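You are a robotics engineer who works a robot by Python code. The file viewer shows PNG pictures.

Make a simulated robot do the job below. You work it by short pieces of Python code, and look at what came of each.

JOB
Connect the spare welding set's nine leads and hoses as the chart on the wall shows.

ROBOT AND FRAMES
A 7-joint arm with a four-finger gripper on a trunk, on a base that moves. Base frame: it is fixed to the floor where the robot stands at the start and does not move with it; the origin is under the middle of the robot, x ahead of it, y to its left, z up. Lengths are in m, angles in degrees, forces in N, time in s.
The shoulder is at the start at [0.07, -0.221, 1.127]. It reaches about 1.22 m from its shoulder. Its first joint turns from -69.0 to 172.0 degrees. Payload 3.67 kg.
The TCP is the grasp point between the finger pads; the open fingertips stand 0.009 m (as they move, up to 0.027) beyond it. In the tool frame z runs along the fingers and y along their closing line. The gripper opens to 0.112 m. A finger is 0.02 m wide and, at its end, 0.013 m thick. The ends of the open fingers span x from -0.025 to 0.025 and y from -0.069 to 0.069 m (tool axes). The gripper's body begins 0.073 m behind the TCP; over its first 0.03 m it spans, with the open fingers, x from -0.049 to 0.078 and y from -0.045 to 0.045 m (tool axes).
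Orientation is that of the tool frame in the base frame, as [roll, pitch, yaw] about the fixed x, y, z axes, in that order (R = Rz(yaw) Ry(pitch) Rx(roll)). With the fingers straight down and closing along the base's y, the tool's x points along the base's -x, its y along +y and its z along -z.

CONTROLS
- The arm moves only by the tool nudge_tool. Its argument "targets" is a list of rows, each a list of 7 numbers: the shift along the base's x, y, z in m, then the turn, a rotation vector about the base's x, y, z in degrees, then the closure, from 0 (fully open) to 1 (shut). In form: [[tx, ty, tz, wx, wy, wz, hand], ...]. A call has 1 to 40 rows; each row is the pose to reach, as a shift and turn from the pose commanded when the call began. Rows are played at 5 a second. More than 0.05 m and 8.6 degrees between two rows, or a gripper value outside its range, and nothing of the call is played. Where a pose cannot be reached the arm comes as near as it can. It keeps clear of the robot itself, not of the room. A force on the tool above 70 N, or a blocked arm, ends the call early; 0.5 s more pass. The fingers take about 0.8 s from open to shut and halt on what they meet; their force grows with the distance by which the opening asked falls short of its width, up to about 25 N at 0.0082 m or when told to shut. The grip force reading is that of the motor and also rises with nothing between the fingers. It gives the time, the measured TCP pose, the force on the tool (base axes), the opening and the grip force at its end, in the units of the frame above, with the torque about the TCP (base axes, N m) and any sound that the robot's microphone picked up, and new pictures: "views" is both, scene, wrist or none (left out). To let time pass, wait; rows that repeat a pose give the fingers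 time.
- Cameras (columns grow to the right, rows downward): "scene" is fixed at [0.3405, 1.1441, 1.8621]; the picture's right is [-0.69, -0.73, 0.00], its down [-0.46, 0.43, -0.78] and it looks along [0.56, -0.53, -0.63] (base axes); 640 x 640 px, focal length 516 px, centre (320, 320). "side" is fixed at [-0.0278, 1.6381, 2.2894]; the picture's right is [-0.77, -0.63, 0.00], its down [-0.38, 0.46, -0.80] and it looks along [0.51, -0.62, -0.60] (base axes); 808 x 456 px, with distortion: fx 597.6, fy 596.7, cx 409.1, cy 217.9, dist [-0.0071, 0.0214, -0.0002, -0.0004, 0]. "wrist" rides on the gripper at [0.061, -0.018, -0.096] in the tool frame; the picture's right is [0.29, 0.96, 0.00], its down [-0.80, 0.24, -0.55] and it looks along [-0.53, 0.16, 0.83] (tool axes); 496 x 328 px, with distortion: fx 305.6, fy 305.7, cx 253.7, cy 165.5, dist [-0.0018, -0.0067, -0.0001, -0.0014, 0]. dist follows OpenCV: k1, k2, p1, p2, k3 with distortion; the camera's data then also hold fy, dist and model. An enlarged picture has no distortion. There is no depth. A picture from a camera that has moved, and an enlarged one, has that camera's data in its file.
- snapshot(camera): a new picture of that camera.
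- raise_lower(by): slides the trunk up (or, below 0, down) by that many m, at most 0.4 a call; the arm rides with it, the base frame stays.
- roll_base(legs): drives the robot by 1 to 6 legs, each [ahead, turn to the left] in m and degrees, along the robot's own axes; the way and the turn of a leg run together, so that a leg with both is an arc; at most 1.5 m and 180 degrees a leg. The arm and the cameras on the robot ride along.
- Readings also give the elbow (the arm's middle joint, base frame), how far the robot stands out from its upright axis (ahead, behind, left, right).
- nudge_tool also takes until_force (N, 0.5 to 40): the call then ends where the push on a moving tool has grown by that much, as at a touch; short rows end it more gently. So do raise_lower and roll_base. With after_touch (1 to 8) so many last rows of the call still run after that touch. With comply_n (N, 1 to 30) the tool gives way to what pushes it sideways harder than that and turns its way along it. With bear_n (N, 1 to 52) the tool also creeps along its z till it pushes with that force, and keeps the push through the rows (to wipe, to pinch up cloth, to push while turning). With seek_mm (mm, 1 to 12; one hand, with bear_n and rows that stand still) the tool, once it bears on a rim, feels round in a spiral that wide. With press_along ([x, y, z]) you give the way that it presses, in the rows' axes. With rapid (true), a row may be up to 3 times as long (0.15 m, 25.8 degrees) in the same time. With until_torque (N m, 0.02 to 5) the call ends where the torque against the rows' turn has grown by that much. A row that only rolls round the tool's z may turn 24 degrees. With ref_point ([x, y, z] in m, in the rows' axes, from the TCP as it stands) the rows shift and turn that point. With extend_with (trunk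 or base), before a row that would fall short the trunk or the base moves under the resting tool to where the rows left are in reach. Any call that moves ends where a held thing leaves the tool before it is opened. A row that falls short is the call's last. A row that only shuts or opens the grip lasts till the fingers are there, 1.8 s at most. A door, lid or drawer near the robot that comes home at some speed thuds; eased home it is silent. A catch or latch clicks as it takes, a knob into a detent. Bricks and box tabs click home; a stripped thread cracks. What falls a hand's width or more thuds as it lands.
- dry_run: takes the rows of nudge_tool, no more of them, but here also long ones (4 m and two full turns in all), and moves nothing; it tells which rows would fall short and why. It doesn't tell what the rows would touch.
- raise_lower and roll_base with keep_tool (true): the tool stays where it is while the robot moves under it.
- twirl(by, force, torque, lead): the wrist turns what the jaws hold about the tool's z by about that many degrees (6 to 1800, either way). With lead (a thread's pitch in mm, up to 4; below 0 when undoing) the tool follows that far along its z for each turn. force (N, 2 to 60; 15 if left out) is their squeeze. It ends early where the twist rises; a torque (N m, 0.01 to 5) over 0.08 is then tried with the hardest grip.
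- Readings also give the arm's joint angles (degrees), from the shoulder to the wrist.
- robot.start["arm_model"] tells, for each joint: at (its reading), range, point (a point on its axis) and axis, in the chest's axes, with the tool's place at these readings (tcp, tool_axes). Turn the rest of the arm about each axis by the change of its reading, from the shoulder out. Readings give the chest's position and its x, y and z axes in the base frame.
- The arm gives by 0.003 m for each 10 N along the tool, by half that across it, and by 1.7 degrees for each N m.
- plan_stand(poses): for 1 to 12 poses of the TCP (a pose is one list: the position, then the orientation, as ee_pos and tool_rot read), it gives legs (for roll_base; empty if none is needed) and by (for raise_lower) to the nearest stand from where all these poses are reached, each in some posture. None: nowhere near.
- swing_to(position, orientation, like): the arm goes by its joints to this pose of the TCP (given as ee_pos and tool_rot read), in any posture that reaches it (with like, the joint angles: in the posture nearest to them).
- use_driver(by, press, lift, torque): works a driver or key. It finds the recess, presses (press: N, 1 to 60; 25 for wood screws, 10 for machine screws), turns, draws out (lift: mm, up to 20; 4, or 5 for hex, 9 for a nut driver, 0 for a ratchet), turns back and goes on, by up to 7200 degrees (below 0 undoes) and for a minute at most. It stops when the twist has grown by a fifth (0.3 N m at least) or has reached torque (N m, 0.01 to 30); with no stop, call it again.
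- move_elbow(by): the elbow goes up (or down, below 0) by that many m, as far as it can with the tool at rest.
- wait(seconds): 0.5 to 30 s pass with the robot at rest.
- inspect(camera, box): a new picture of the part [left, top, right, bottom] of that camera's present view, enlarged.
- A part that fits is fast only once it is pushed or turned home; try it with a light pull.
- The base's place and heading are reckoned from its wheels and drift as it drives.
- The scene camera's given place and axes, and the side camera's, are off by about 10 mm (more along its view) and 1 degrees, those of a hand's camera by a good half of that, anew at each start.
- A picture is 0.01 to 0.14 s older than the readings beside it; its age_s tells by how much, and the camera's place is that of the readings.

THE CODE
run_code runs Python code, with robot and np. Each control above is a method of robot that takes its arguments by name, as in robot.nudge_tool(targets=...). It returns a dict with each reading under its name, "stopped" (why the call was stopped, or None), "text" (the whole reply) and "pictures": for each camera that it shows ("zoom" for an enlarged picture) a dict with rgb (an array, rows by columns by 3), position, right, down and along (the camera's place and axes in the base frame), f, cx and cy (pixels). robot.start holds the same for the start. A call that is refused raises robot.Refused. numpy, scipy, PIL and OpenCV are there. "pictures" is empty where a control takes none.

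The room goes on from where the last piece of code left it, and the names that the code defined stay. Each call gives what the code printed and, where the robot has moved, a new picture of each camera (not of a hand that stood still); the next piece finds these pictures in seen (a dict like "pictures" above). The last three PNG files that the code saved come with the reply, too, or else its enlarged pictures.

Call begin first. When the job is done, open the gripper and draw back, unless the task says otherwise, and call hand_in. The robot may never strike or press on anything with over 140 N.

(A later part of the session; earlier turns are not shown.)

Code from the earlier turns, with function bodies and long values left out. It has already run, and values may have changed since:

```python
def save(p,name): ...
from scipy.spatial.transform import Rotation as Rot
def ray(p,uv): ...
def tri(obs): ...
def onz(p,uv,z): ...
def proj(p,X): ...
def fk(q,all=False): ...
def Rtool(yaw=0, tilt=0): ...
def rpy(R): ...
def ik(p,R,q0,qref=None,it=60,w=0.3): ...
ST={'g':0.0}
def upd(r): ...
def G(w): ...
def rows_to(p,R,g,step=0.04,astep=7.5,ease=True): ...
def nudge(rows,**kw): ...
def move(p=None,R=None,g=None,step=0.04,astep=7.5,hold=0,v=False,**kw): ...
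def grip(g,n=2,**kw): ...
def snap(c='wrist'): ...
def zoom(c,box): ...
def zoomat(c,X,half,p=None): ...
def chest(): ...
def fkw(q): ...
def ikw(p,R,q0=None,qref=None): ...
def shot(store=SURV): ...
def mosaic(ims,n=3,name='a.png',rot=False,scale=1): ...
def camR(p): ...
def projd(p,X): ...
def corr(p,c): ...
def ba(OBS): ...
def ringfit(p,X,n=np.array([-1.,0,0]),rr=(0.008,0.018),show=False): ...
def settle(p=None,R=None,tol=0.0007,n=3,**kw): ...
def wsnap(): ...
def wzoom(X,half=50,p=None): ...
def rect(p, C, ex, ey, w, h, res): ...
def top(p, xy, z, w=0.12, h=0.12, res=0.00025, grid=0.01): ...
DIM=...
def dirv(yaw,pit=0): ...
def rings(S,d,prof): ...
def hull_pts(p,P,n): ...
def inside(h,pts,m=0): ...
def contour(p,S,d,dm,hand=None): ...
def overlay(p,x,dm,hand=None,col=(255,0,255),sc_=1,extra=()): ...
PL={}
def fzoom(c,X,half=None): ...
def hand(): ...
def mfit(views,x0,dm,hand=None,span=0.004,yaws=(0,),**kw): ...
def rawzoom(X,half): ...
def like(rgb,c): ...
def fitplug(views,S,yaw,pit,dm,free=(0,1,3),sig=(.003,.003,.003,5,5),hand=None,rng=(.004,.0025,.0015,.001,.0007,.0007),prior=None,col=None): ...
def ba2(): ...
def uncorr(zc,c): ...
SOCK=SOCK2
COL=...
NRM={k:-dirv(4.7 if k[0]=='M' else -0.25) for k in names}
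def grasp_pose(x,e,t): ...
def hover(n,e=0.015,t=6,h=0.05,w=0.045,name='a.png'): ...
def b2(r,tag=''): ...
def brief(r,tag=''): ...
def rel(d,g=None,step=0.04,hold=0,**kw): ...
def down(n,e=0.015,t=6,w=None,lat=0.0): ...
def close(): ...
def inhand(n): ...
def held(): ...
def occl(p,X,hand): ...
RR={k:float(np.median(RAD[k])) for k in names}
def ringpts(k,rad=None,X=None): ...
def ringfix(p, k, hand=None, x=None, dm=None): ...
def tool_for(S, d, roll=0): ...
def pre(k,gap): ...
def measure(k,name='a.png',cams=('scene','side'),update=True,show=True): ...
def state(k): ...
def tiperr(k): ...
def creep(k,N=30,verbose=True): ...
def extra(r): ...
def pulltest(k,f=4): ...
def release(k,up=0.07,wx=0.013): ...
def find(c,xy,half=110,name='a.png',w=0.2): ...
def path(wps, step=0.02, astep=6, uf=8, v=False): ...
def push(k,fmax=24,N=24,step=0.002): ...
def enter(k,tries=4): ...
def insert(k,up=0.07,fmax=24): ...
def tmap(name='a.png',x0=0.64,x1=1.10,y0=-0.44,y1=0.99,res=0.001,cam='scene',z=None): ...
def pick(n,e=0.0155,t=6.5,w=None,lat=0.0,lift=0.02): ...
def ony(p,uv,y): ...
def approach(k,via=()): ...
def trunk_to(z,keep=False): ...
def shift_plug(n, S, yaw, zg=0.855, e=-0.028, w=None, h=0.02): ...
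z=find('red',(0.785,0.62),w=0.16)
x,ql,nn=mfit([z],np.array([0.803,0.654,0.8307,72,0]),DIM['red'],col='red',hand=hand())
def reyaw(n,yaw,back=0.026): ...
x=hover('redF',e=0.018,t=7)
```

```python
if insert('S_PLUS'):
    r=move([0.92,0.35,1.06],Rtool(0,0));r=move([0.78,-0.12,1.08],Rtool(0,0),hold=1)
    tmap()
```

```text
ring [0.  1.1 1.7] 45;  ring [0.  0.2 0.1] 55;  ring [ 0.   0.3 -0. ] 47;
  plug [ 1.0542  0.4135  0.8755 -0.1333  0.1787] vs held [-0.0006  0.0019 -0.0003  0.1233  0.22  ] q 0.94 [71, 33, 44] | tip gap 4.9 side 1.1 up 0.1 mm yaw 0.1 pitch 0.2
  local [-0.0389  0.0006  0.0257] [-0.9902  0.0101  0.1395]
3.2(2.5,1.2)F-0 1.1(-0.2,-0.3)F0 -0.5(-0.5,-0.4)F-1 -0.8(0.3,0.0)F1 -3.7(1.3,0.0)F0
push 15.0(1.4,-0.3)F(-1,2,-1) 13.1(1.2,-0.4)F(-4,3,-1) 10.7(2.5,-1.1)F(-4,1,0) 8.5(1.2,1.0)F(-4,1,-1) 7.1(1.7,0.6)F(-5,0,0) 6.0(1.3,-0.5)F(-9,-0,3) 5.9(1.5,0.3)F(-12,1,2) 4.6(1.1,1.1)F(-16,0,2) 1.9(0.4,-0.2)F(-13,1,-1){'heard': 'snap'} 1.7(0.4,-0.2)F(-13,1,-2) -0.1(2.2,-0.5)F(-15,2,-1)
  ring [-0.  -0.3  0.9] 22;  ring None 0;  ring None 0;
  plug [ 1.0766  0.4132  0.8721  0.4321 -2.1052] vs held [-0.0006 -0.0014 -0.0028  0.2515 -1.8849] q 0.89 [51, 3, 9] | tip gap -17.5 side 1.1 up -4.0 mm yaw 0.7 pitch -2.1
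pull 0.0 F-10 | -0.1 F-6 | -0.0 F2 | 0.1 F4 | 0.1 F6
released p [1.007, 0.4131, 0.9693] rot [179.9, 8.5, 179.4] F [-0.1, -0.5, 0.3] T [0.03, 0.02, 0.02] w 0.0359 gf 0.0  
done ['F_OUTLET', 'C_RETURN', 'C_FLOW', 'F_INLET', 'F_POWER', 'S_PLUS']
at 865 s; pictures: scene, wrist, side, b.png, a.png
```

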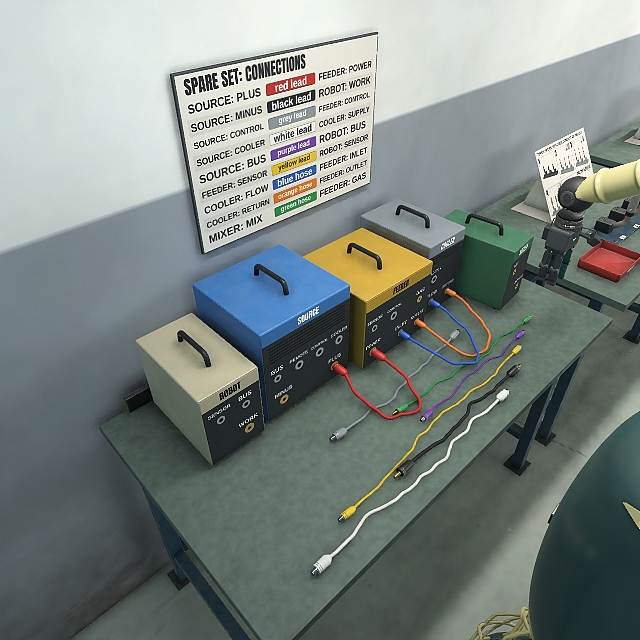

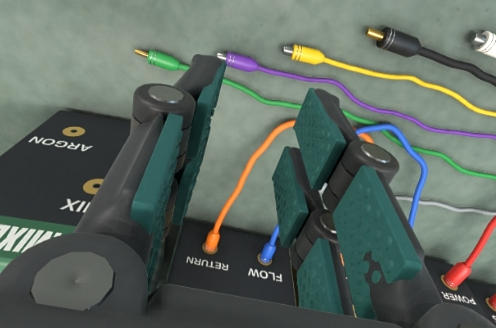

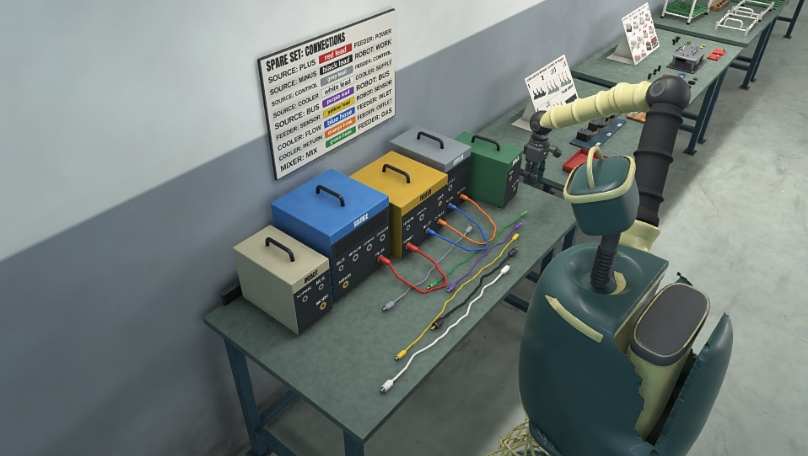

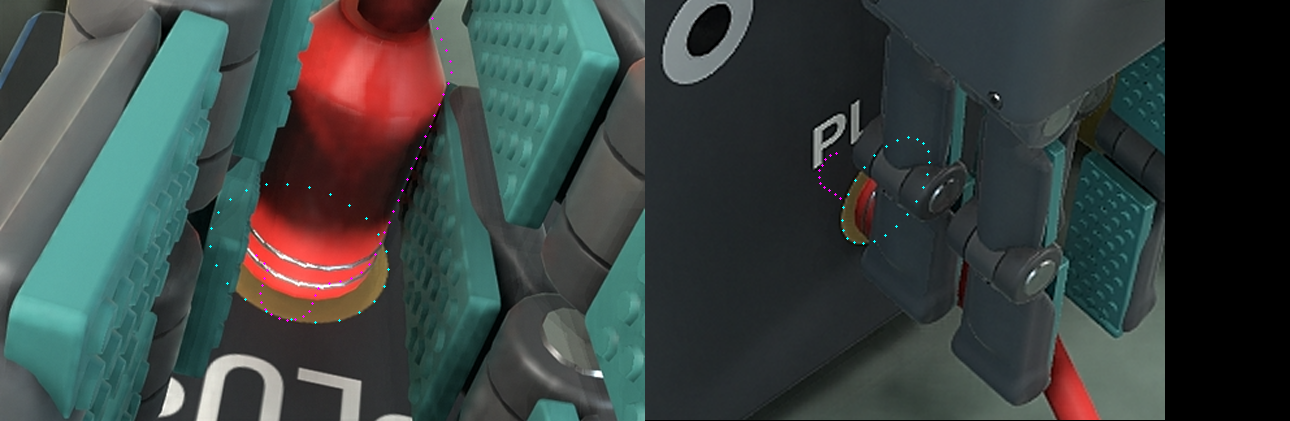

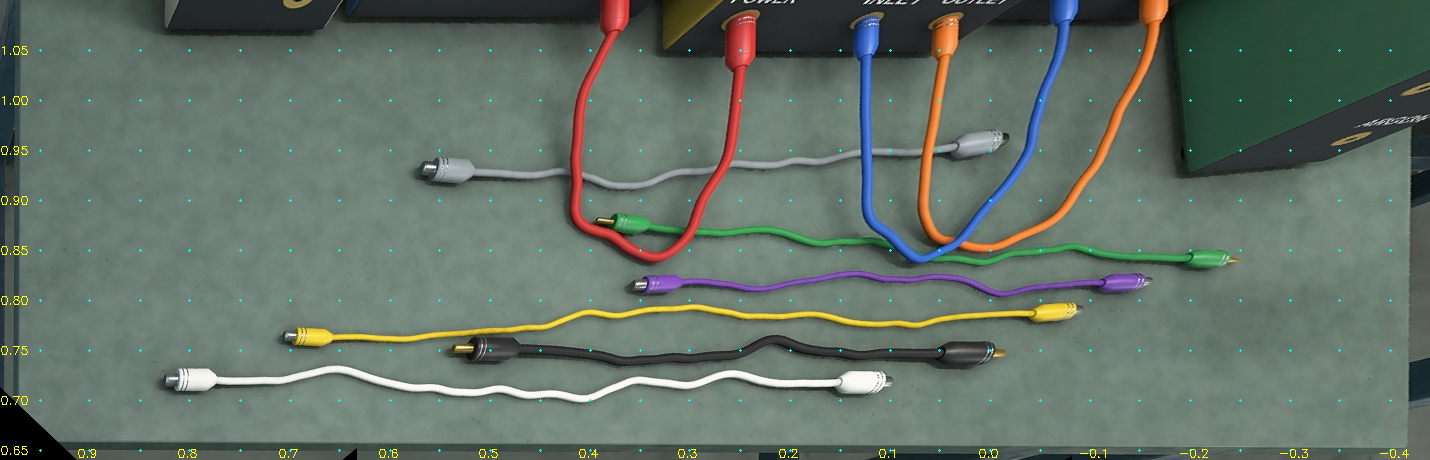

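```python
r=move([0.85,0.3,1.08],Rtool(0,0),G(0.045));r=move([0.92,0.50,0.99],Rtool(80,7))
PL['greyL']=np.array([0.93,0.561,0.8302,90,0])
x=hover('greyL',e=0.016,t=7)
if pick('greyL',e=0.016,t=7):
    R=Rtool(90,7)
    r=path([((0.975,0.62,0.88),R),((0.99,0.84,0.91),R),((0.97,0.92,1.03),R)],uf=4);brief(r)
```

```text
fit [ 0.9279  0.5615  0.8302 84.7367  0.    ] change [-0.0021  0.0005  0.     -5.2633  0.    ] 0.95 [83] q [125.4  10.9  35.7 104.9 -49.4 -37.9 -35.9]
touch p [0.9249, 0.5197, 0.8496] rot [-180.0, 7.0, -95.4] F [0.5, -0.3, 1.2] T [0.0, 0.03, 0.0] w 0.0344 gf 0.0 STOP:stopped in row 8: the force on the tool changed by as much as was aske 
rest p [0.9249, 0.5198, 0.8493] rot [-180.0, 7.0, -95.4] F [0.43, 0.07, 0.77] T [-0.07, 0.02, 0.0] w 0.0344 gf 0.1  
off [ 0.001   0.0019 -0.001 ]
closed p [0.925, 0.5195, 0.8493] rot [-179.9, 6.9, -95.1] F [0.0, 0.08, 0.4] T [0.02, -0.02, 0.02] w 0.0202 gf 25.0  
local [-0.0395  0.0009  0.024 ] [-0.9928 -0.0026  0.1201]
lifted p [0.9253, 0.5181, 0.8691] rot [-179.9, 6.9, -95.1] F [-0.9, 0.0, -0.5] T [0.02, 0.0, 0.02] w 0.0202 gf 24.7  
 p [0.9695, 0.9209, 1.0309] rot [179.7, 7.0, -90.4] F [-0.8, -0.5, -0.4] T [0.06, 0.01, 0.01] w 0.0202 gf 24.4  
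   q [119.1, -21.4, 53.7, 60.2, -35.6, -63.8, -31.1] elbow [0.7226, 0.5072, 1.3916]
at 908 s; pictures: scene, wrist, side, a.png
```

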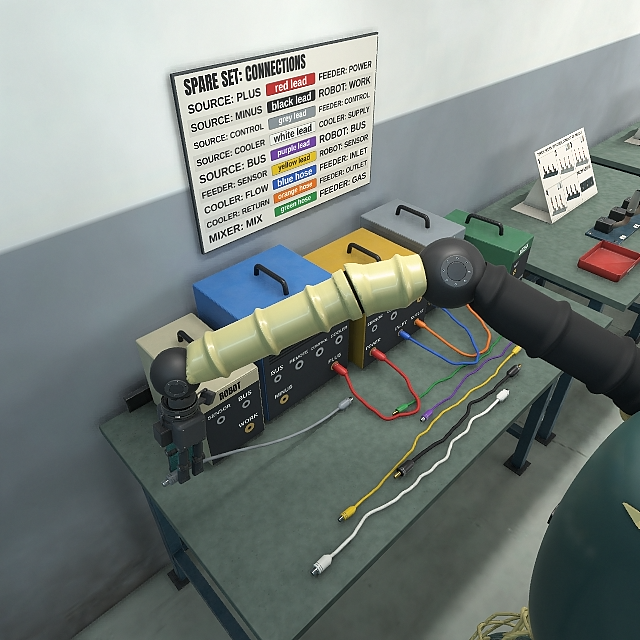

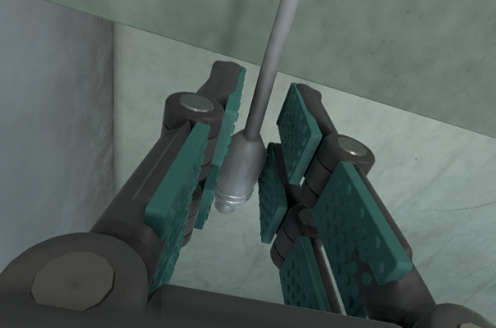

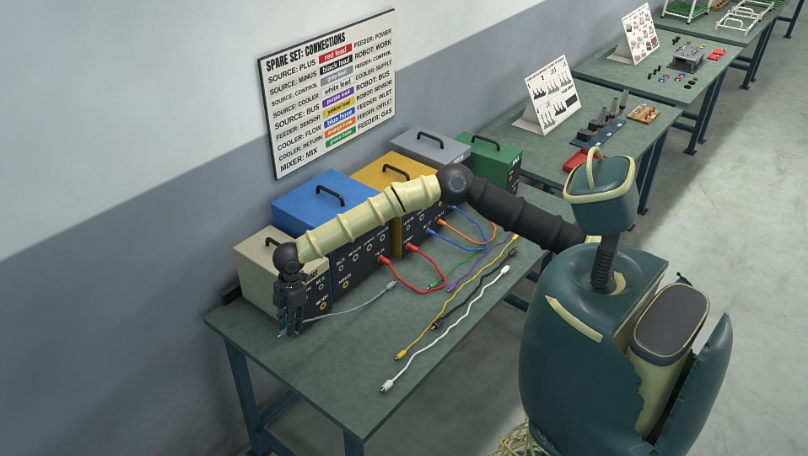

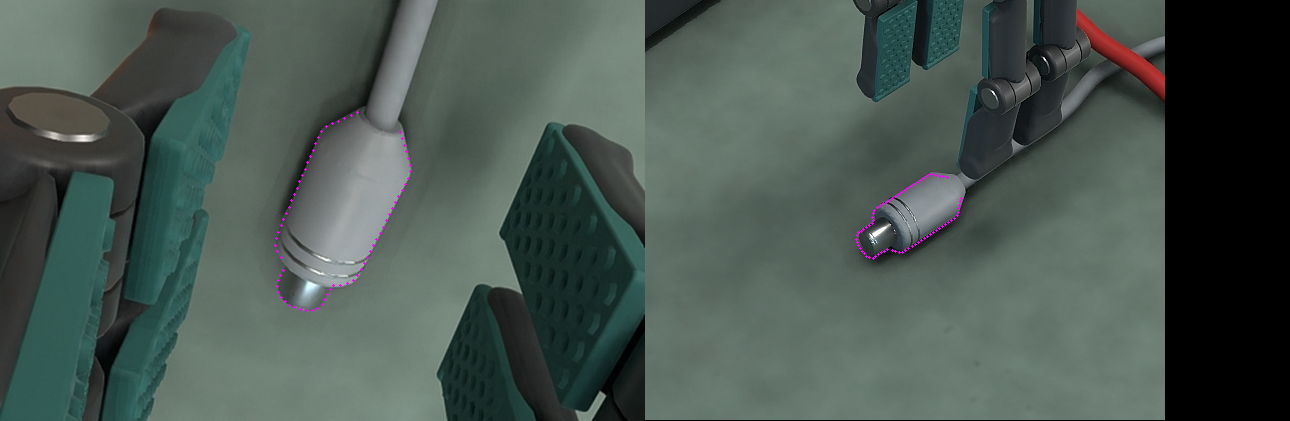

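```python
R=Rtool(90,7)
r=path([((0.94,0.89,1.13),R),((0.93,0.80,1.21),R)],uf=5);b2(r)
r=trunk_to(1.365)
r=path([((0.92,0.72,1.39),Rtool(50,7)),((0.93,0.60,1.39),Rtool(-20,7)),((0.96,0.535,1.39),Rtool(-75,7))]);brief(r)
r=upd(robot.wait(seconds=3));a=snap('scene')
R=Rtool(-75,7)
r=path([((0.96,0.52,1.335),R),((0.96,0.45,1.30),R),((0.96,0.37,1.24),R),((0.96,0.29,1.17),R),((0.96,0.245,1.11),Rtool(-65,7))]);b2(r)
r=trunk_to(1.2,keep=True);brief(r)
approach('F_CONTROL',[((0.96,0.225,1.05),Rtool(-35,7)),((0.96,0.214,1.0),Rtool(0,7))])
```

```text
p [0.9264, 0.7974, 1.2112] rot [-180.0, 7.0, -89.8] F [-0.7, 0.8, -1.3] T [0.01, -0.03, -0.01] w 0.0202 gf 25.5  
trunk p [0.9282, 0.7985, 1.3948] rot [-180.0, 7.0, -89.8] F [0.2, 0.3, -1.1] T [0.03, 0.02, -0.03] w 0.0202 gf 25.0  
 p [0.96, 0.5358, 1.393] rot [179.9, 7.2, 104.9] F [-0.8, 0.0, -1.9] T [-0.06, -0.02, -0.03] w 0.0202 gf 25.5  
   q [154.4, -10.2, 21.4, 91.1, -8.7, -62.5, 100.4] elbow [0.5442, 0.4006, 1.8077]
 p [0.96, 0.2436, 1.1089] rot [-179.9, 7.1, 115.0] F [0.3, -0.7, -0.4] T [-0.02, 0.0, 0.01] w 0.0202 gf 24.4  
trunk p [0.9599, 0.2441, 1.1107] rot [-179.9, 7.2, 115.0] F [-0.3, 0.0, -0.6] T [0.0, -0.04, 0.02] w 0.0202 gf 24.6  
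 p [0.9599, 0.2441, 1.1107] rot [-179.9, 7.2, 115.0] F [-0.3, 0.0, -0.6] T [0.0, -0.04, 0.02] w 0.0202 gf 24.6  
   q [150.1, 8.3, 6.1, 104.1, -23.5, -45.9, 79.9] elbow [0.5729, 0.2202, 1.6299]
 p [0.9796, 0.2145, 0.9799] rot [-179.9, 6.7, 179.9] F [1.9, -0.4, 0.5] T [0.01, -0.04, -0.02] w 0.0202 gf 24.7  
   q [137.6, 24.9, 14.7, 104.6, -48.0, -37.7, 29.8] elbow [0.6276, 0.0817, 1.5317]
  ring [ 0.   0.8 -0.3] 43;  ring [ 0.   0.2 -0.2] 72;  ring [ 0.   0.2 -0.2] 60;
  plug [ 1.0226  0.2137  0.9575 -2.6024  1.7968] vs held [ 0.0013 -0.0006 -0.0034 -2.4903  1.9971] q 0.97 [55, 12, 15] | tip gap 8.7 side -0.4 up -2.7 mm yaw -2.4 pitch 1.8
  local [-0.0404 -0.0006  0.0276] [-0.9954 -0.0435  0.0854]
at 979 s; pictures: scene, wrist, side, c.png
```

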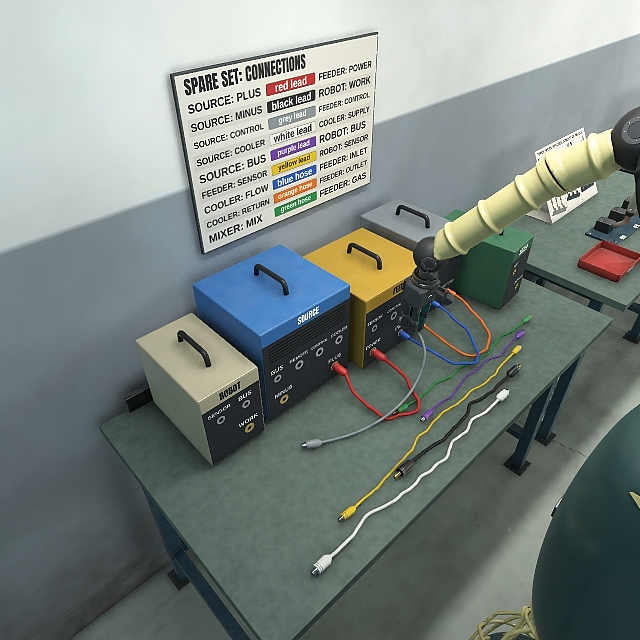

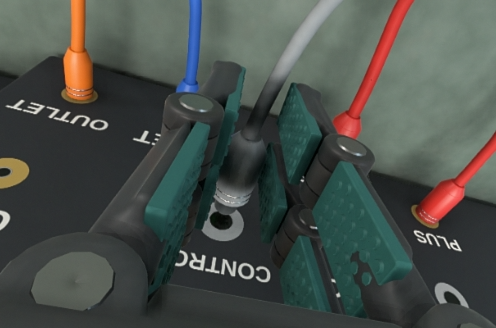

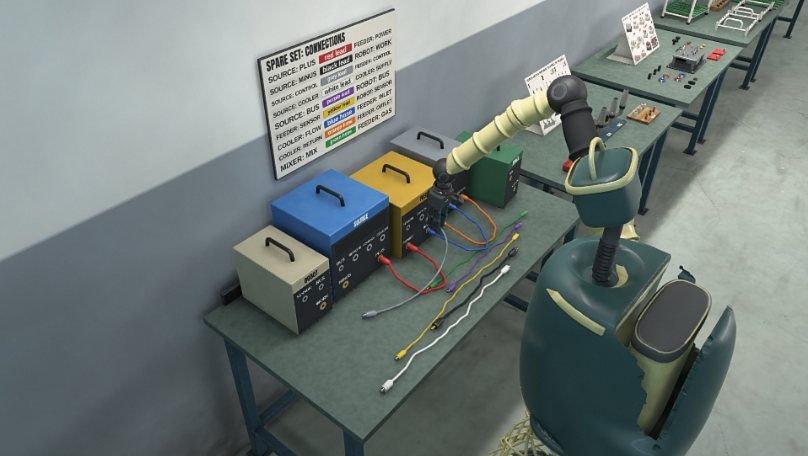

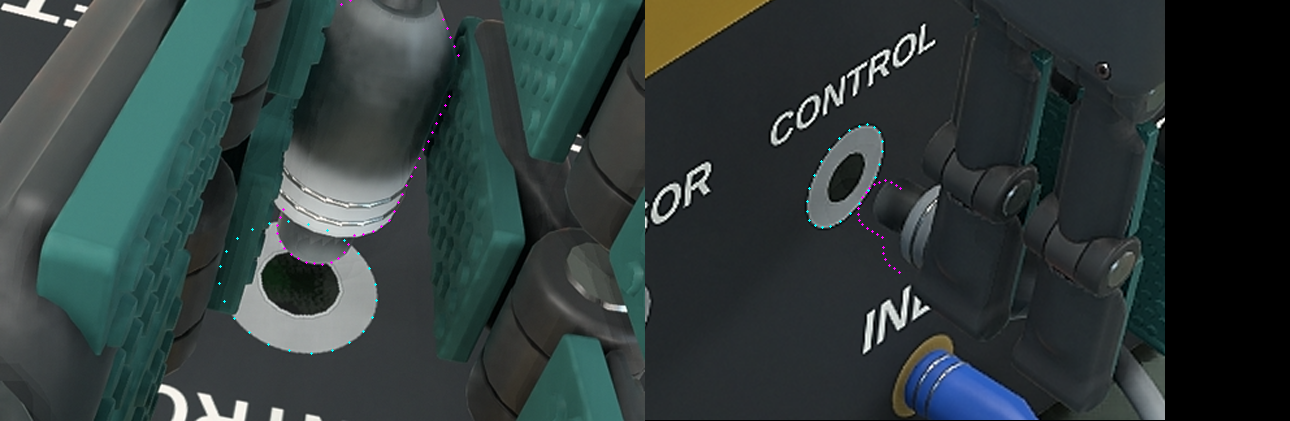

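```python
_contour=contour
EXC={'k':None}
def contour(p,S,d,dm,hand=None):
    pts,nn,X=_contour(p,S,d,dm,hand)
    k=EXC['k']
    if k is not None and len(pts):
        ppm=p['f']/((S-p['position'])@p['along']);keep=np.ones(len(pts),bool)
        n=NRM[k];e1=np.cross([0,0,1],n);th=np.linspace(0,2*np.pi,150);C=np.outer(np.cos(th),e1)+np.outer(np.sin(th),[0,0,1])
        E=np.vstack([SOCK[k]+C*RR[k],SOCK[k]+C*(dm[3]+0.0007)]);uv=projd(p,E)
        vis=np.ones(len(uv),bool)
        for prof in([(0,dm[0]),(-dm[1],dm[0])],[(0,dm[3]),(dm[4],dm[3])]): vis&=~inside(hull_pts(p,rings(S,d,prof),4)[3],uv,-0.0008*ppm)
        if vis.any(): keep&=np.linalg.norm(pts[:,None]-uv[vis][None],axis=2).min(1)>0.0016*ppm
        keep&=((X-SOCK[k])@n>0.0005)
        return pts[keep],nn[keep],X[keep]
    return pts,nn,X
def inhand(n,bias=(0.0015,-0.0011)):
    x=PL[n];ST['Sl']=ST['R'].T@(x[:3]-ST['p']);ST['dl']=ST['R'].T@dirv(x[3],x[4]);ST['col']=COL[n[:-1]];ST['roll']=0
    print('local',ST['Sl'],ST['dl']);ST['Sl']+=[bias[0],0,bias[1]];ST['Sl'][1]=-0.0006;ST['dl'][1]=0;ST['dl']/=np.linalg.norm(ST['dl'])
    ST['Sl0']=ST['Sl'].copy();ST['dl0']=ST['dl'].copy()
def measure(k,name='a.png',cams=('scene','side'),update=True,show=True):
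    c=ST['col'];dm=DIM[c];upd(robot.wait(seconds=0.5));x0=held();H=hand();d0=dirv(x0[3],x0[4])
    mid=(x0[:3]+SOCK[k])/2-d0*0.008
    V=[wzoom(mid,62)]+[fzoom(cc,mid) for cc in cams];V2=[];sh=[]
    for v in V:
        q,s,n=ringfix(v,k,H,x0,dm);V2.append(q);sh.append(s);print('  ring',None if s is None else (s*1000).round(1),n,end=';')
    g0=ST['Sl0']-ST['dl0']*0.02
    def prior(y):
        d=dirv(y[3],y[4]);g=(y[:3]-d*0.02-H[0])@H[1];dl=d@H[1]
        return np.array([(g[1]+0.0005)/0.0008,(g[2]-g0[2])/0.001,dl[1]/0.012,(dl[2]-ST['dl0'][2])/0.04])*2.5
    EXC['k']=k;res=[]
    try:
        for dx,dz in[(0,0),(-0.0015,0.001),(0.0015,-0.001),(0,0.002),(0,-0.002)]:
            x,ql,nn=fitplug(V2,x0[:3]+d0*dx+[0,0,dz],x0[3],x0[4],dm,free=(0,1,2,3,4),sig=(.003,.002,.003,2,4),hand=H,prior=prior,col=c,rng=(.002,.0015,.001,.0008,.0006))
            res.append((ql*(nn[0]+1.5*sum(nn[1:])),x,ql,nn))
            if ql>0.9 and (len(nn)<2 or sum(nn[1:])>60):break
        _,x,ql,nn=max(res,key=lambda t:t[0]);d=dirv(x[3],x[4]);n=-NRM[k];tip=x[:3]+d*dm[4];e=tip-SOCK[k];e1=np.cross([0,0,1],n)
        print('\n  vs held',(x-x0).round(4),'q',round(ql,2),nn,'| tip gap %.1f side %.1f up %.1f mm'%(-e@n*1000,e@e1*1000,e[2]*1000),'yaw %.1f pitch %.1f'%(x[3]-np.degrees(np.arctan2(n[1],n[0])),x[4]),end=' ')
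        if update: ST['Sl']=H[1].T@(x[:3]-H[0]);ST['dl']=H[1].T@d;print('local',ST['Sl'],ST['dl'],end='')
        print()
        if show:
            ims=[overlay(V2[0],x,dm,H,sc_=1.3,extra=[ringpts(k)[::2]])]
            for v in V2[1:2]:
                u,w_=projd(v,mid)[0].astype(int);im=overlay(v,x,dm,H,sc_=2,extra=[ringpts(k)[::2]]);u=int(np.clip(2*u,260,im.shape[1]-260));w_=int(np.clip(2*w_,210,im.shape[0]-210));ims.append(im[w_-210:w_+210,u-260:u+260])
            mosaic(ims,2,name)
    finally: EXC['k']=None
    ST['V']=V2
    return x
ST['Sl']=np.array([-0.038,-0.0006,0.0229]);ST['dl']=np.array([-0.9928,0,0.1201]);ST['Sl0']=ST['Sl'].copy();ST['dl0']=ST['dl'].copy()
x=measure('F_CONTROL')
```

```text
ring [ 0.   0.9 -0.3] 44;  ring [ 0.   0.2 -0.2] 77;  ring [-0.  -0.1 -0.3] 69;
  vs held [-0.0009 -0.0007 -0.001  -0.9375 -0.1113] q 0.96 [37, 24, 19] | tip gap 12.5 side -0.8 up 0.3 mm yaw -0.8 pitch -0.3 local [-0.037  -0.0013  0.0238] [-0.9924 -0.0164  0.122 ]
at 980 s; pictures: scene, wrist, side, a.png
```

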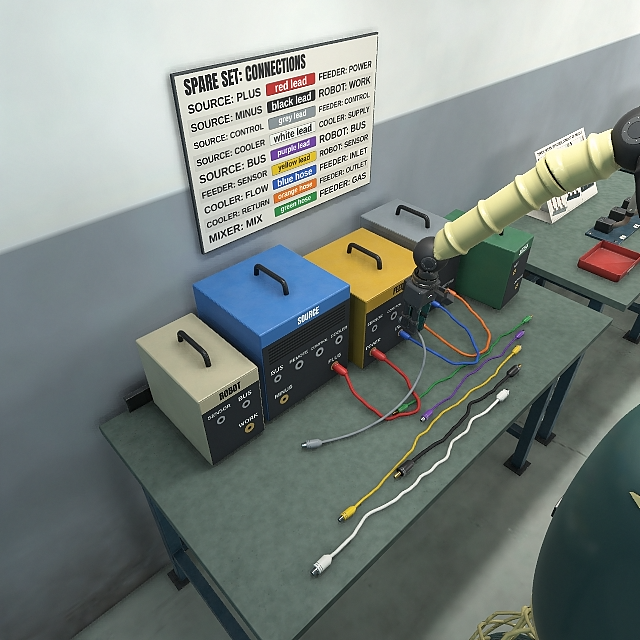

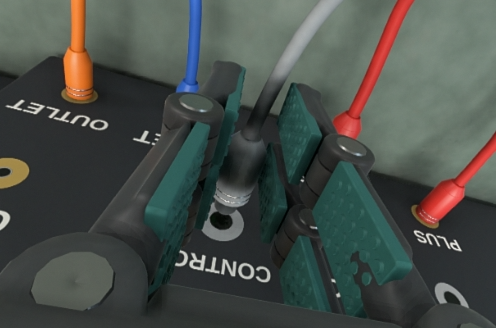

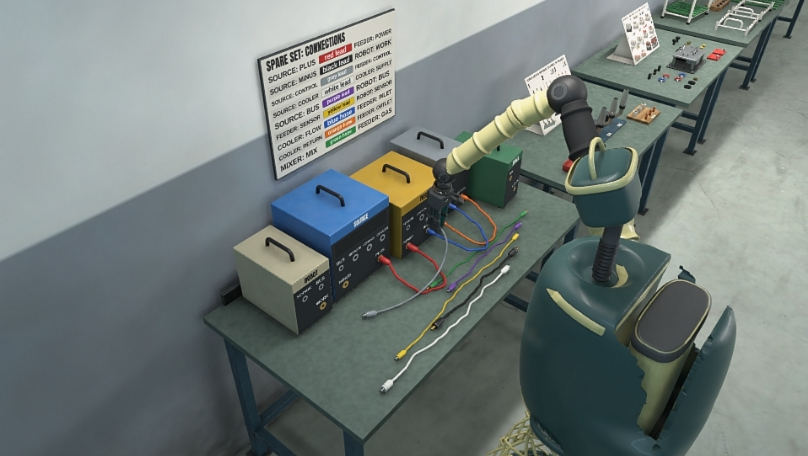

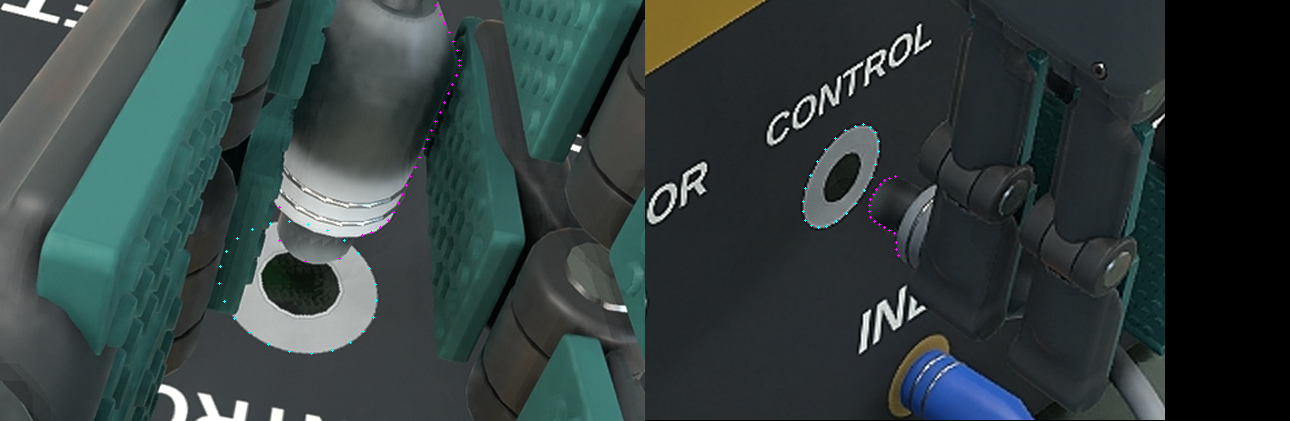

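```python
def tool_for(S,d,roll=0):
    yaw=np.degrees(np.arctan2(d[1],d[0]));t=np.degrees(np.arctan2(ST['dl'][2],-ST['dl'][0]))+np.degrees(np.arcsin(d[2]))
    R=Rtool(yaw-0.3*np.degrees(np.arcsin(ST['dl'][1])),t);R=Rot.from_rotvec(np.array(d)*roll,degrees=True).as_matrix()@R
    return np.array(S)-R@ST['Sl'],R
if insert('F_CONTROL'):
    r=move([0.92,0.25,1.10],Rtool(0,0));r=move([0.90,0.57,1.02],Rtool(50,0),G(0.08));r=move([0.92,0.57,0.95],Rtool(70,0),hold=2)
    z=find('grey',(0.95,0.60))
```

```text
ring [0.  1.8 0.3] 41;  ring [ 0.   0.2 -0.1] 68;  ring [-0.  -0.1 -0.3] 64;
  vs held [0.0009 0.0004 0.0003 0.8463 1.4183] q 0.99 [44, 21, 19] | tip gap 3.7 side 0.1 up 0.7 mm yaw 0.4 pitch 1.4 local [-0.0379 -0.0009  0.0236] [-0.9952 -0.0017  0.0974]
-0.1(0.7,0.5)F-0 0.8(-0.4,0.2)F-0 -0.7(-1.1,-1.4)F0 -1.9(-0.5,0.2)F-1 -1.7(1.4,0.8)F-3 -3.4(0.8,-0.2)F-4
push 7.3(0.3,1.2)F(-3,-2,-1) 5.6(1.0,-1.1)F(-7,-2,-1) 4.7(-0.2,-0.1)F(-10,-1,-1) 1.5(0.3,-0.3)F(-10,-1,-4) 0.1(0.1,0.2)F(-10,1,-2){'heard': 'snap'} -0.0(0.0,0.3)F(-13,1,1) 0.0(0.1,0.2)F(-15,-0,1)
  ring [ 0.   0.7 -0.3] 25;  ring [ 0.   0.2 -0.1] 18;  ring None 0;
  vs held [-0.0018 -0.0004  0.0013 -0.0062 -0.7766] q 0.94 [28, 1, 0] | tip gap -10.1 side -0.3 up 1.5 mm yaw 0.3 pitch 0.0 
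pull 0.1 F-11 | -0.0 F-5 | 0.1 F1 | 0.1 F4
released p [0.9779, 0.2135, 1.0553] rot [-179.9, 7.0, -179.9] F [-0.6, -0.4, 0.4] T [0.0, 0.01, -0.02] w 0.0344 gf 0.1  
done ['F_OUTLET', 'C_RETURN', 'C_FLOW', 'F_INLET', 'F_POWER', 'S_PLUS', 'F_CONTROL']
at 1008 s; pictures: scene, wrist, side, b.png, a.png
```

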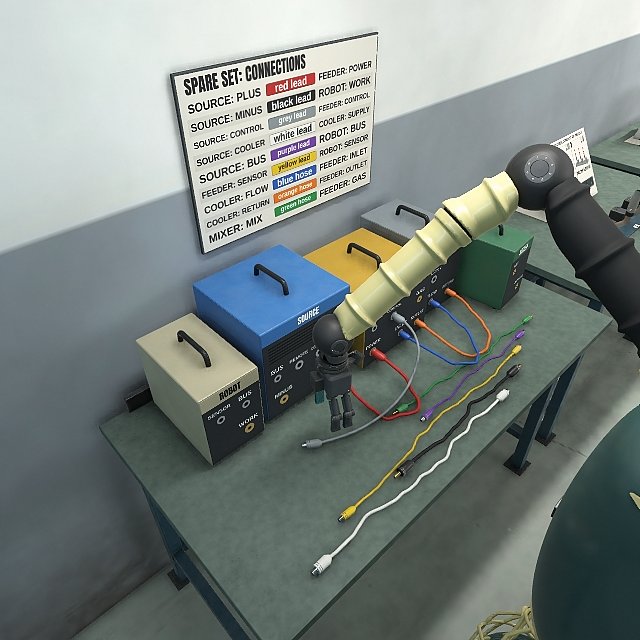

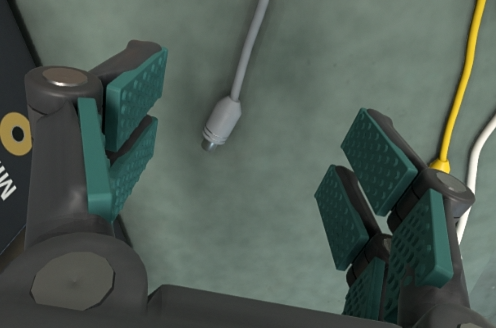

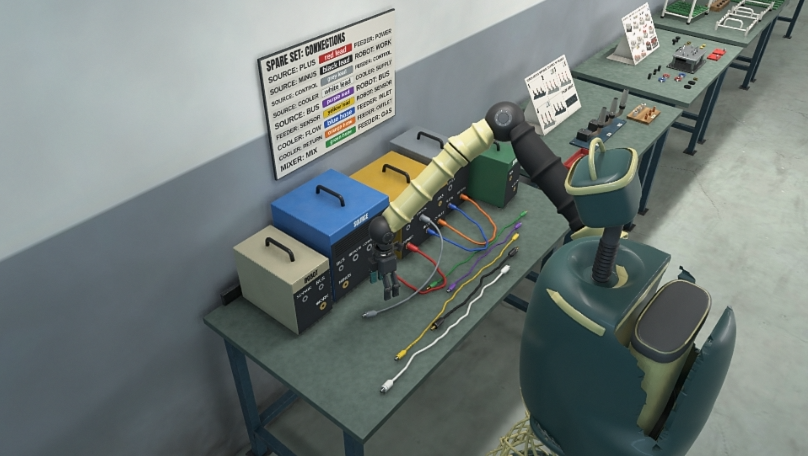

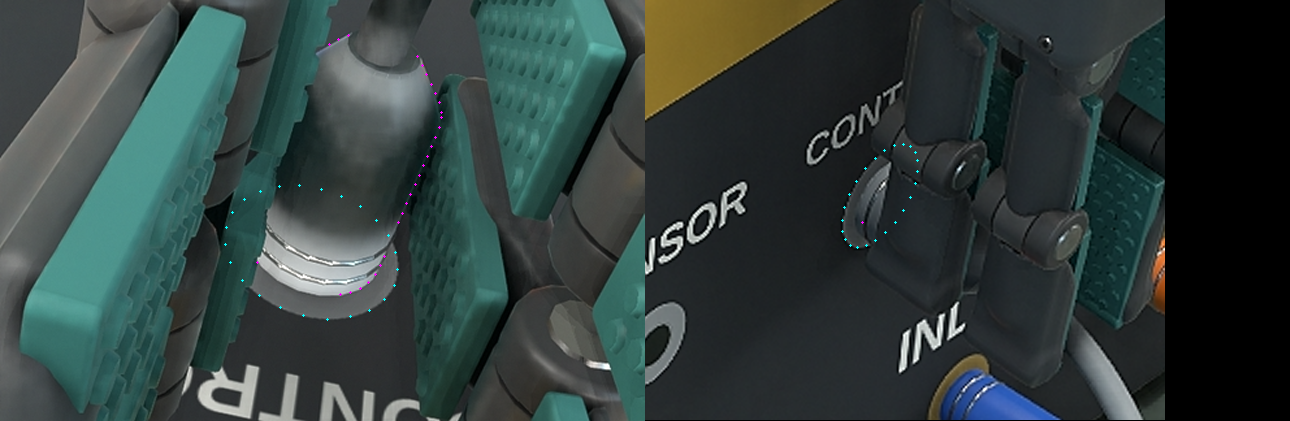

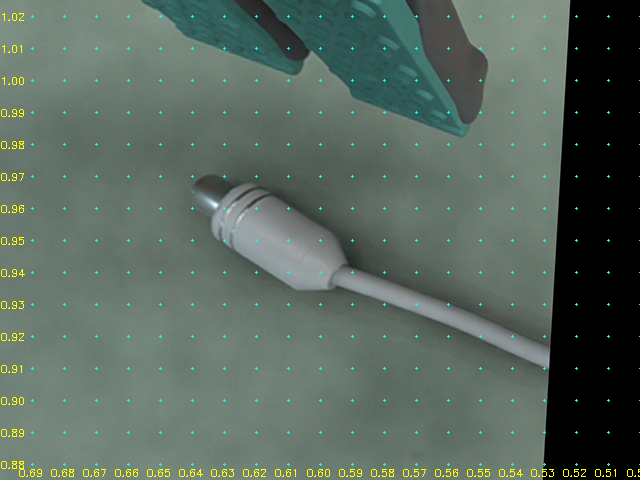

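```python
x,ql,nn=mfit([ST['z']],np.array([0.958,0.626,0.8302,56,0]),DIM['grey'],col='grey',hand=hand());print(x,ql,nn);PL['greyR']=x
x=hover('greyR',e=0.017,t=7)
if pick('greyR',e=0.017,t=7):
    approach('S_CONTROL',[((0.94,0.57,0.95),Rtool(45,7)),((0.96,0.50,0.99),Rtool(15,7))])
```

```text
[ 0.9595  0.6266  0.8302 57.0134  0.    ] 0.9493229036384085 [94]
fit [ 0.9589  0.627   0.8302 56.9256  0.    ] change [-0.0006  0.0005  0.     -0.0878  0.    ] 0.95 [88] q [122.7   4.1  38.3 102.  -55.7 -35.7   7.4]
touch p [0.9348, 0.5886, 0.8507] rot [-179.9, 6.8, -123.1] F [-0.5, -0.3, 0.2] T [0.02, 0.03, 0.01] w 0.0344 gf 0.0 STOP:stopped in row 7: the force on the tool changed by as much as was aske 
rest p [0.9348, 0.5886, 0.8507] rot [-179.9, 6.8, -123.1] F [-0.36, -0.62, 0.84] T [0.01, 0.0, 0.04] w 0.0344 gf 0.0  
off [ 0.0003 -0.0009  0.0004]
closed p [0.9345, 0.5887, 0.8508] rot [179.6, 6.9, -122.9] F [-0.13, 0.04, 0.69] T [0.0, 0.01, -0.02] w 0.0208 gf 24.7  
local [-0.0426  0.0001  0.0259] [-0.9928 -0.0039  0.1201]
lifted p [0.936, 0.5885, 0.87] rot [179.6, 6.9, -122.9] F [-0.3, 0.5, -0.2] T [0.03, 0.02, -0.02] w 0.0208 gf 25.0  
 p [1.0097, 0.4681, 0.9799] rot [-180.0, 6.7, 179.9] F [0.1, 0.2, -0.8] T [0.01, 0.03, 0.01] w 0.0208 gf 24.2  
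   q [132.4, 4.4, 26.2, 97.6, -39.2, -38.6, 42.8] elbow [0.6977, 0.2643, 1.5251]
  ring [ 0.   1.4 -0.1] 47;  ring [-0.  -0.1 -0.2] 63;  ring [-0.  -0.4 -0.5] 69;
  vs held [ 0.0013 -0.0001  0.0012 -0.3607  1.3011] q 0.95 [41, 14, 18] | tip gap 10.7 side -0.2 up 0.9 mm yaw -0.2 pitch 1.1 local [-0.0426 -0.0007  0.0238] [-0.9952 -0.0063  0.0975]
at 1033 s; pictures: scene, wrist, side, a.png, c.png
```

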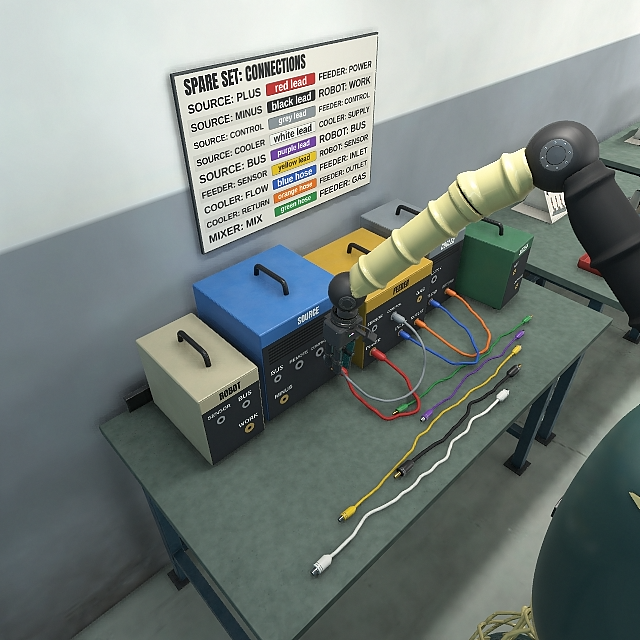

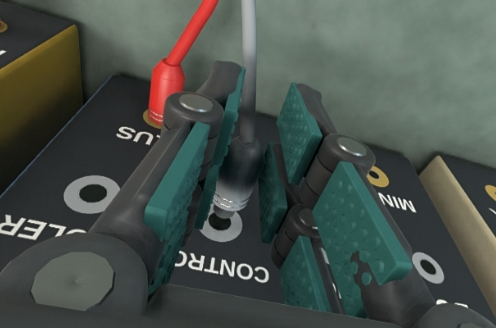

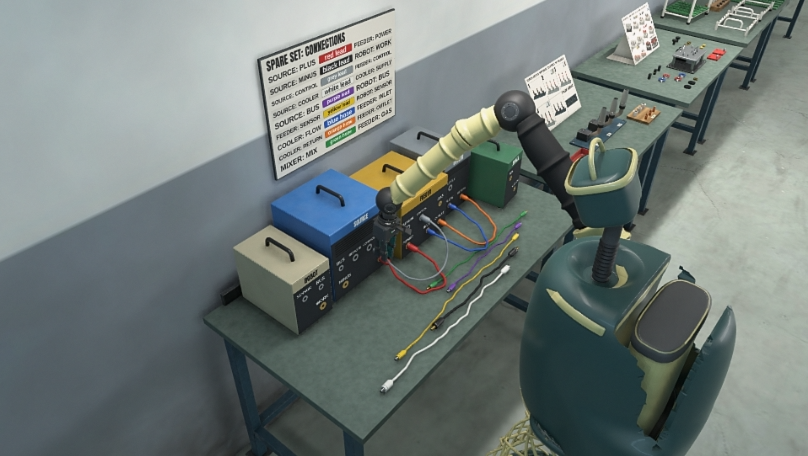

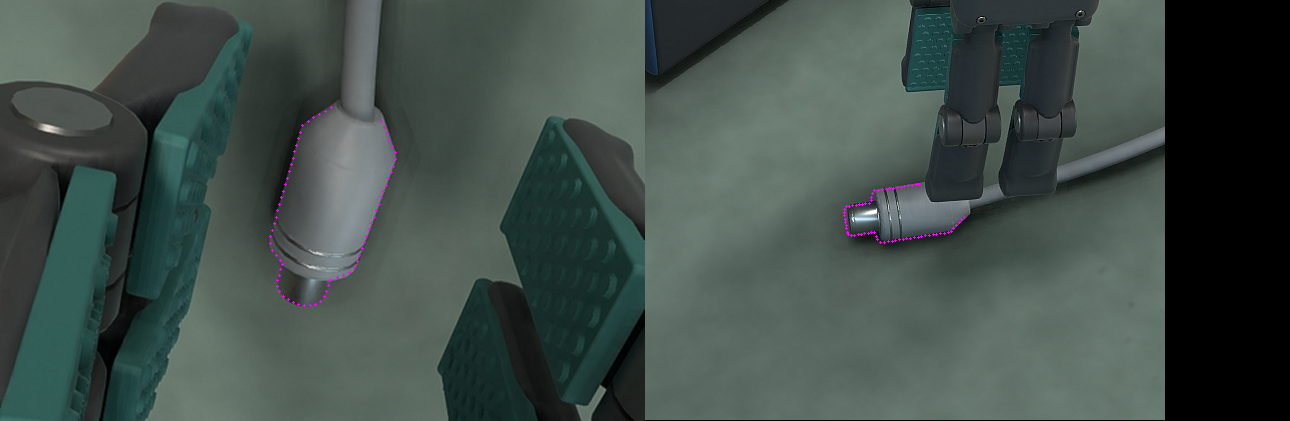

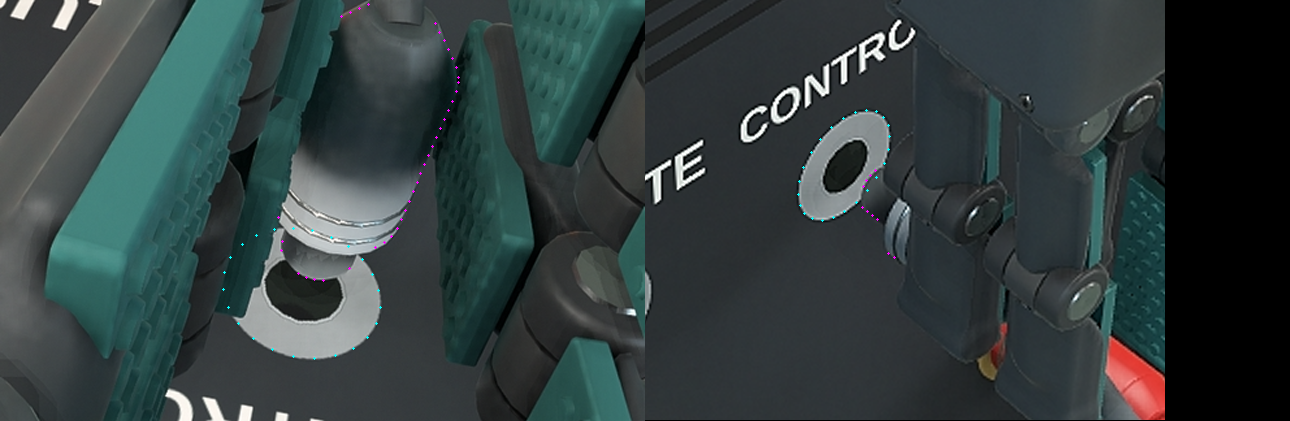

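```python
if insert('S_CONTROL'):
    r=move([0.90,0.42,1.10],Rtool(0,0));r=move([0.78,0.15,1.03],Rtool(-60,7),G(0.045));r=move([0.75,0.07,0.96],Rtool(-90,7));brief(r)
    x=hover('blkR',e=0.018,t=7,w=0.07)
    z=find('black',(0.745,0.05),w=0.16,name='c.png')
```

```text
ring [0.  1.1 0.5] 42;  ring [-0.  -0.1 -0.2] 51;  ring [-0.  -0.4 -0.5] 50;
  vs held [-0.0003 -0.0002 -0.0009 -0.3918 -0.639 ] q 0.94 [42, 10, 16] | tip gap 5.8 side 0.3 up -0.9 mm yaw -0.4 pitch -0.4 local [-0.0422 -0.0008  0.0246] [-0.994  -0.0131  0.1086]
3.2(0.7,-0.7)F0 2.6(-1.0,0.0)F0 1.6(0.5,0.1)F0 1.5(0.0,0.1)F0 -1.1(-1.6,-0.9)F-1 -2.2(0.7,-0.9)F-1 -3.0(0.3,0.0)F-3 -5.1(-0.3,-0.4)F-4
push 6.8(-0.5,-0.7)F(-4,1,-1) 5.5(-0.4,-0.4)F(-6,1,-1) 3.6(-0.6,-0.5)F(-10,1,-1) 3.9(0.5,-0.8)F(-13,-0,1) 1.8(-0.1,0.7)F(-9,1,0){'heard': 'snap'} 0.3(0.2,0.2)F(-10,1,-1) 0.3(0.2,0.2)F(-13,1,1)
  ring [0.  0.7 0.1] 27;  ring [-0.  -0.2 -0.3] 16;  ring [-0.  -0.1 -0.1] 20;
  vs held [ 0.0001 -0.0005  0.     -1.1811 -0.3203] q 0.96 [20, 0, 0] | tip gap -11.8 side -0.6 up 0.0 mm yaw -1.5 pitch -1.2 
pull 0.3 F-5 | 0.3 F-1 | 0.3 F-1 | 0.4 F3 | -0.3 F3 | -0.3 F7
released p [1.0073, 0.4668, 1.0571] rot [-179.8, 5.8, -179.9] F [-0.3, 0.7, 0.4] T [0.03, -0.01, 0.04] w 0.0336 gf 0.0  
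done ['F_OUTLET', 'C_RETURN', 'C_FLOW', 'F_INLET', 'F_POWER', 'S_PLUS', 'F_CONTROL', 'S_CONTROL']
 p [0.7466, 0.0684, 0.9578] rot [179.8, 7.1, 90.1] F [-0.2, 0.6, 0.3] T [-0.01, -0.01, 0.0] w 0.045 gf 0.1  
   q [149.5, 12.3, -18.9, 128.1, -23.3, -17.4, 87.3] elbow [0.5695, 0.1734, 1.6199]
fit [  0.7451   0.0117   0.8307 -90.3888   0.    ] change [ 0.001  -0.0009  0.     -0.1259  0.    ] 0.9 [111] q [142.3  12.9 -19.4 127.  -22.6 -11.4  87. ]
at 1067 s; pictures: scene, wrist, side, b.png, a.png, c.png
```

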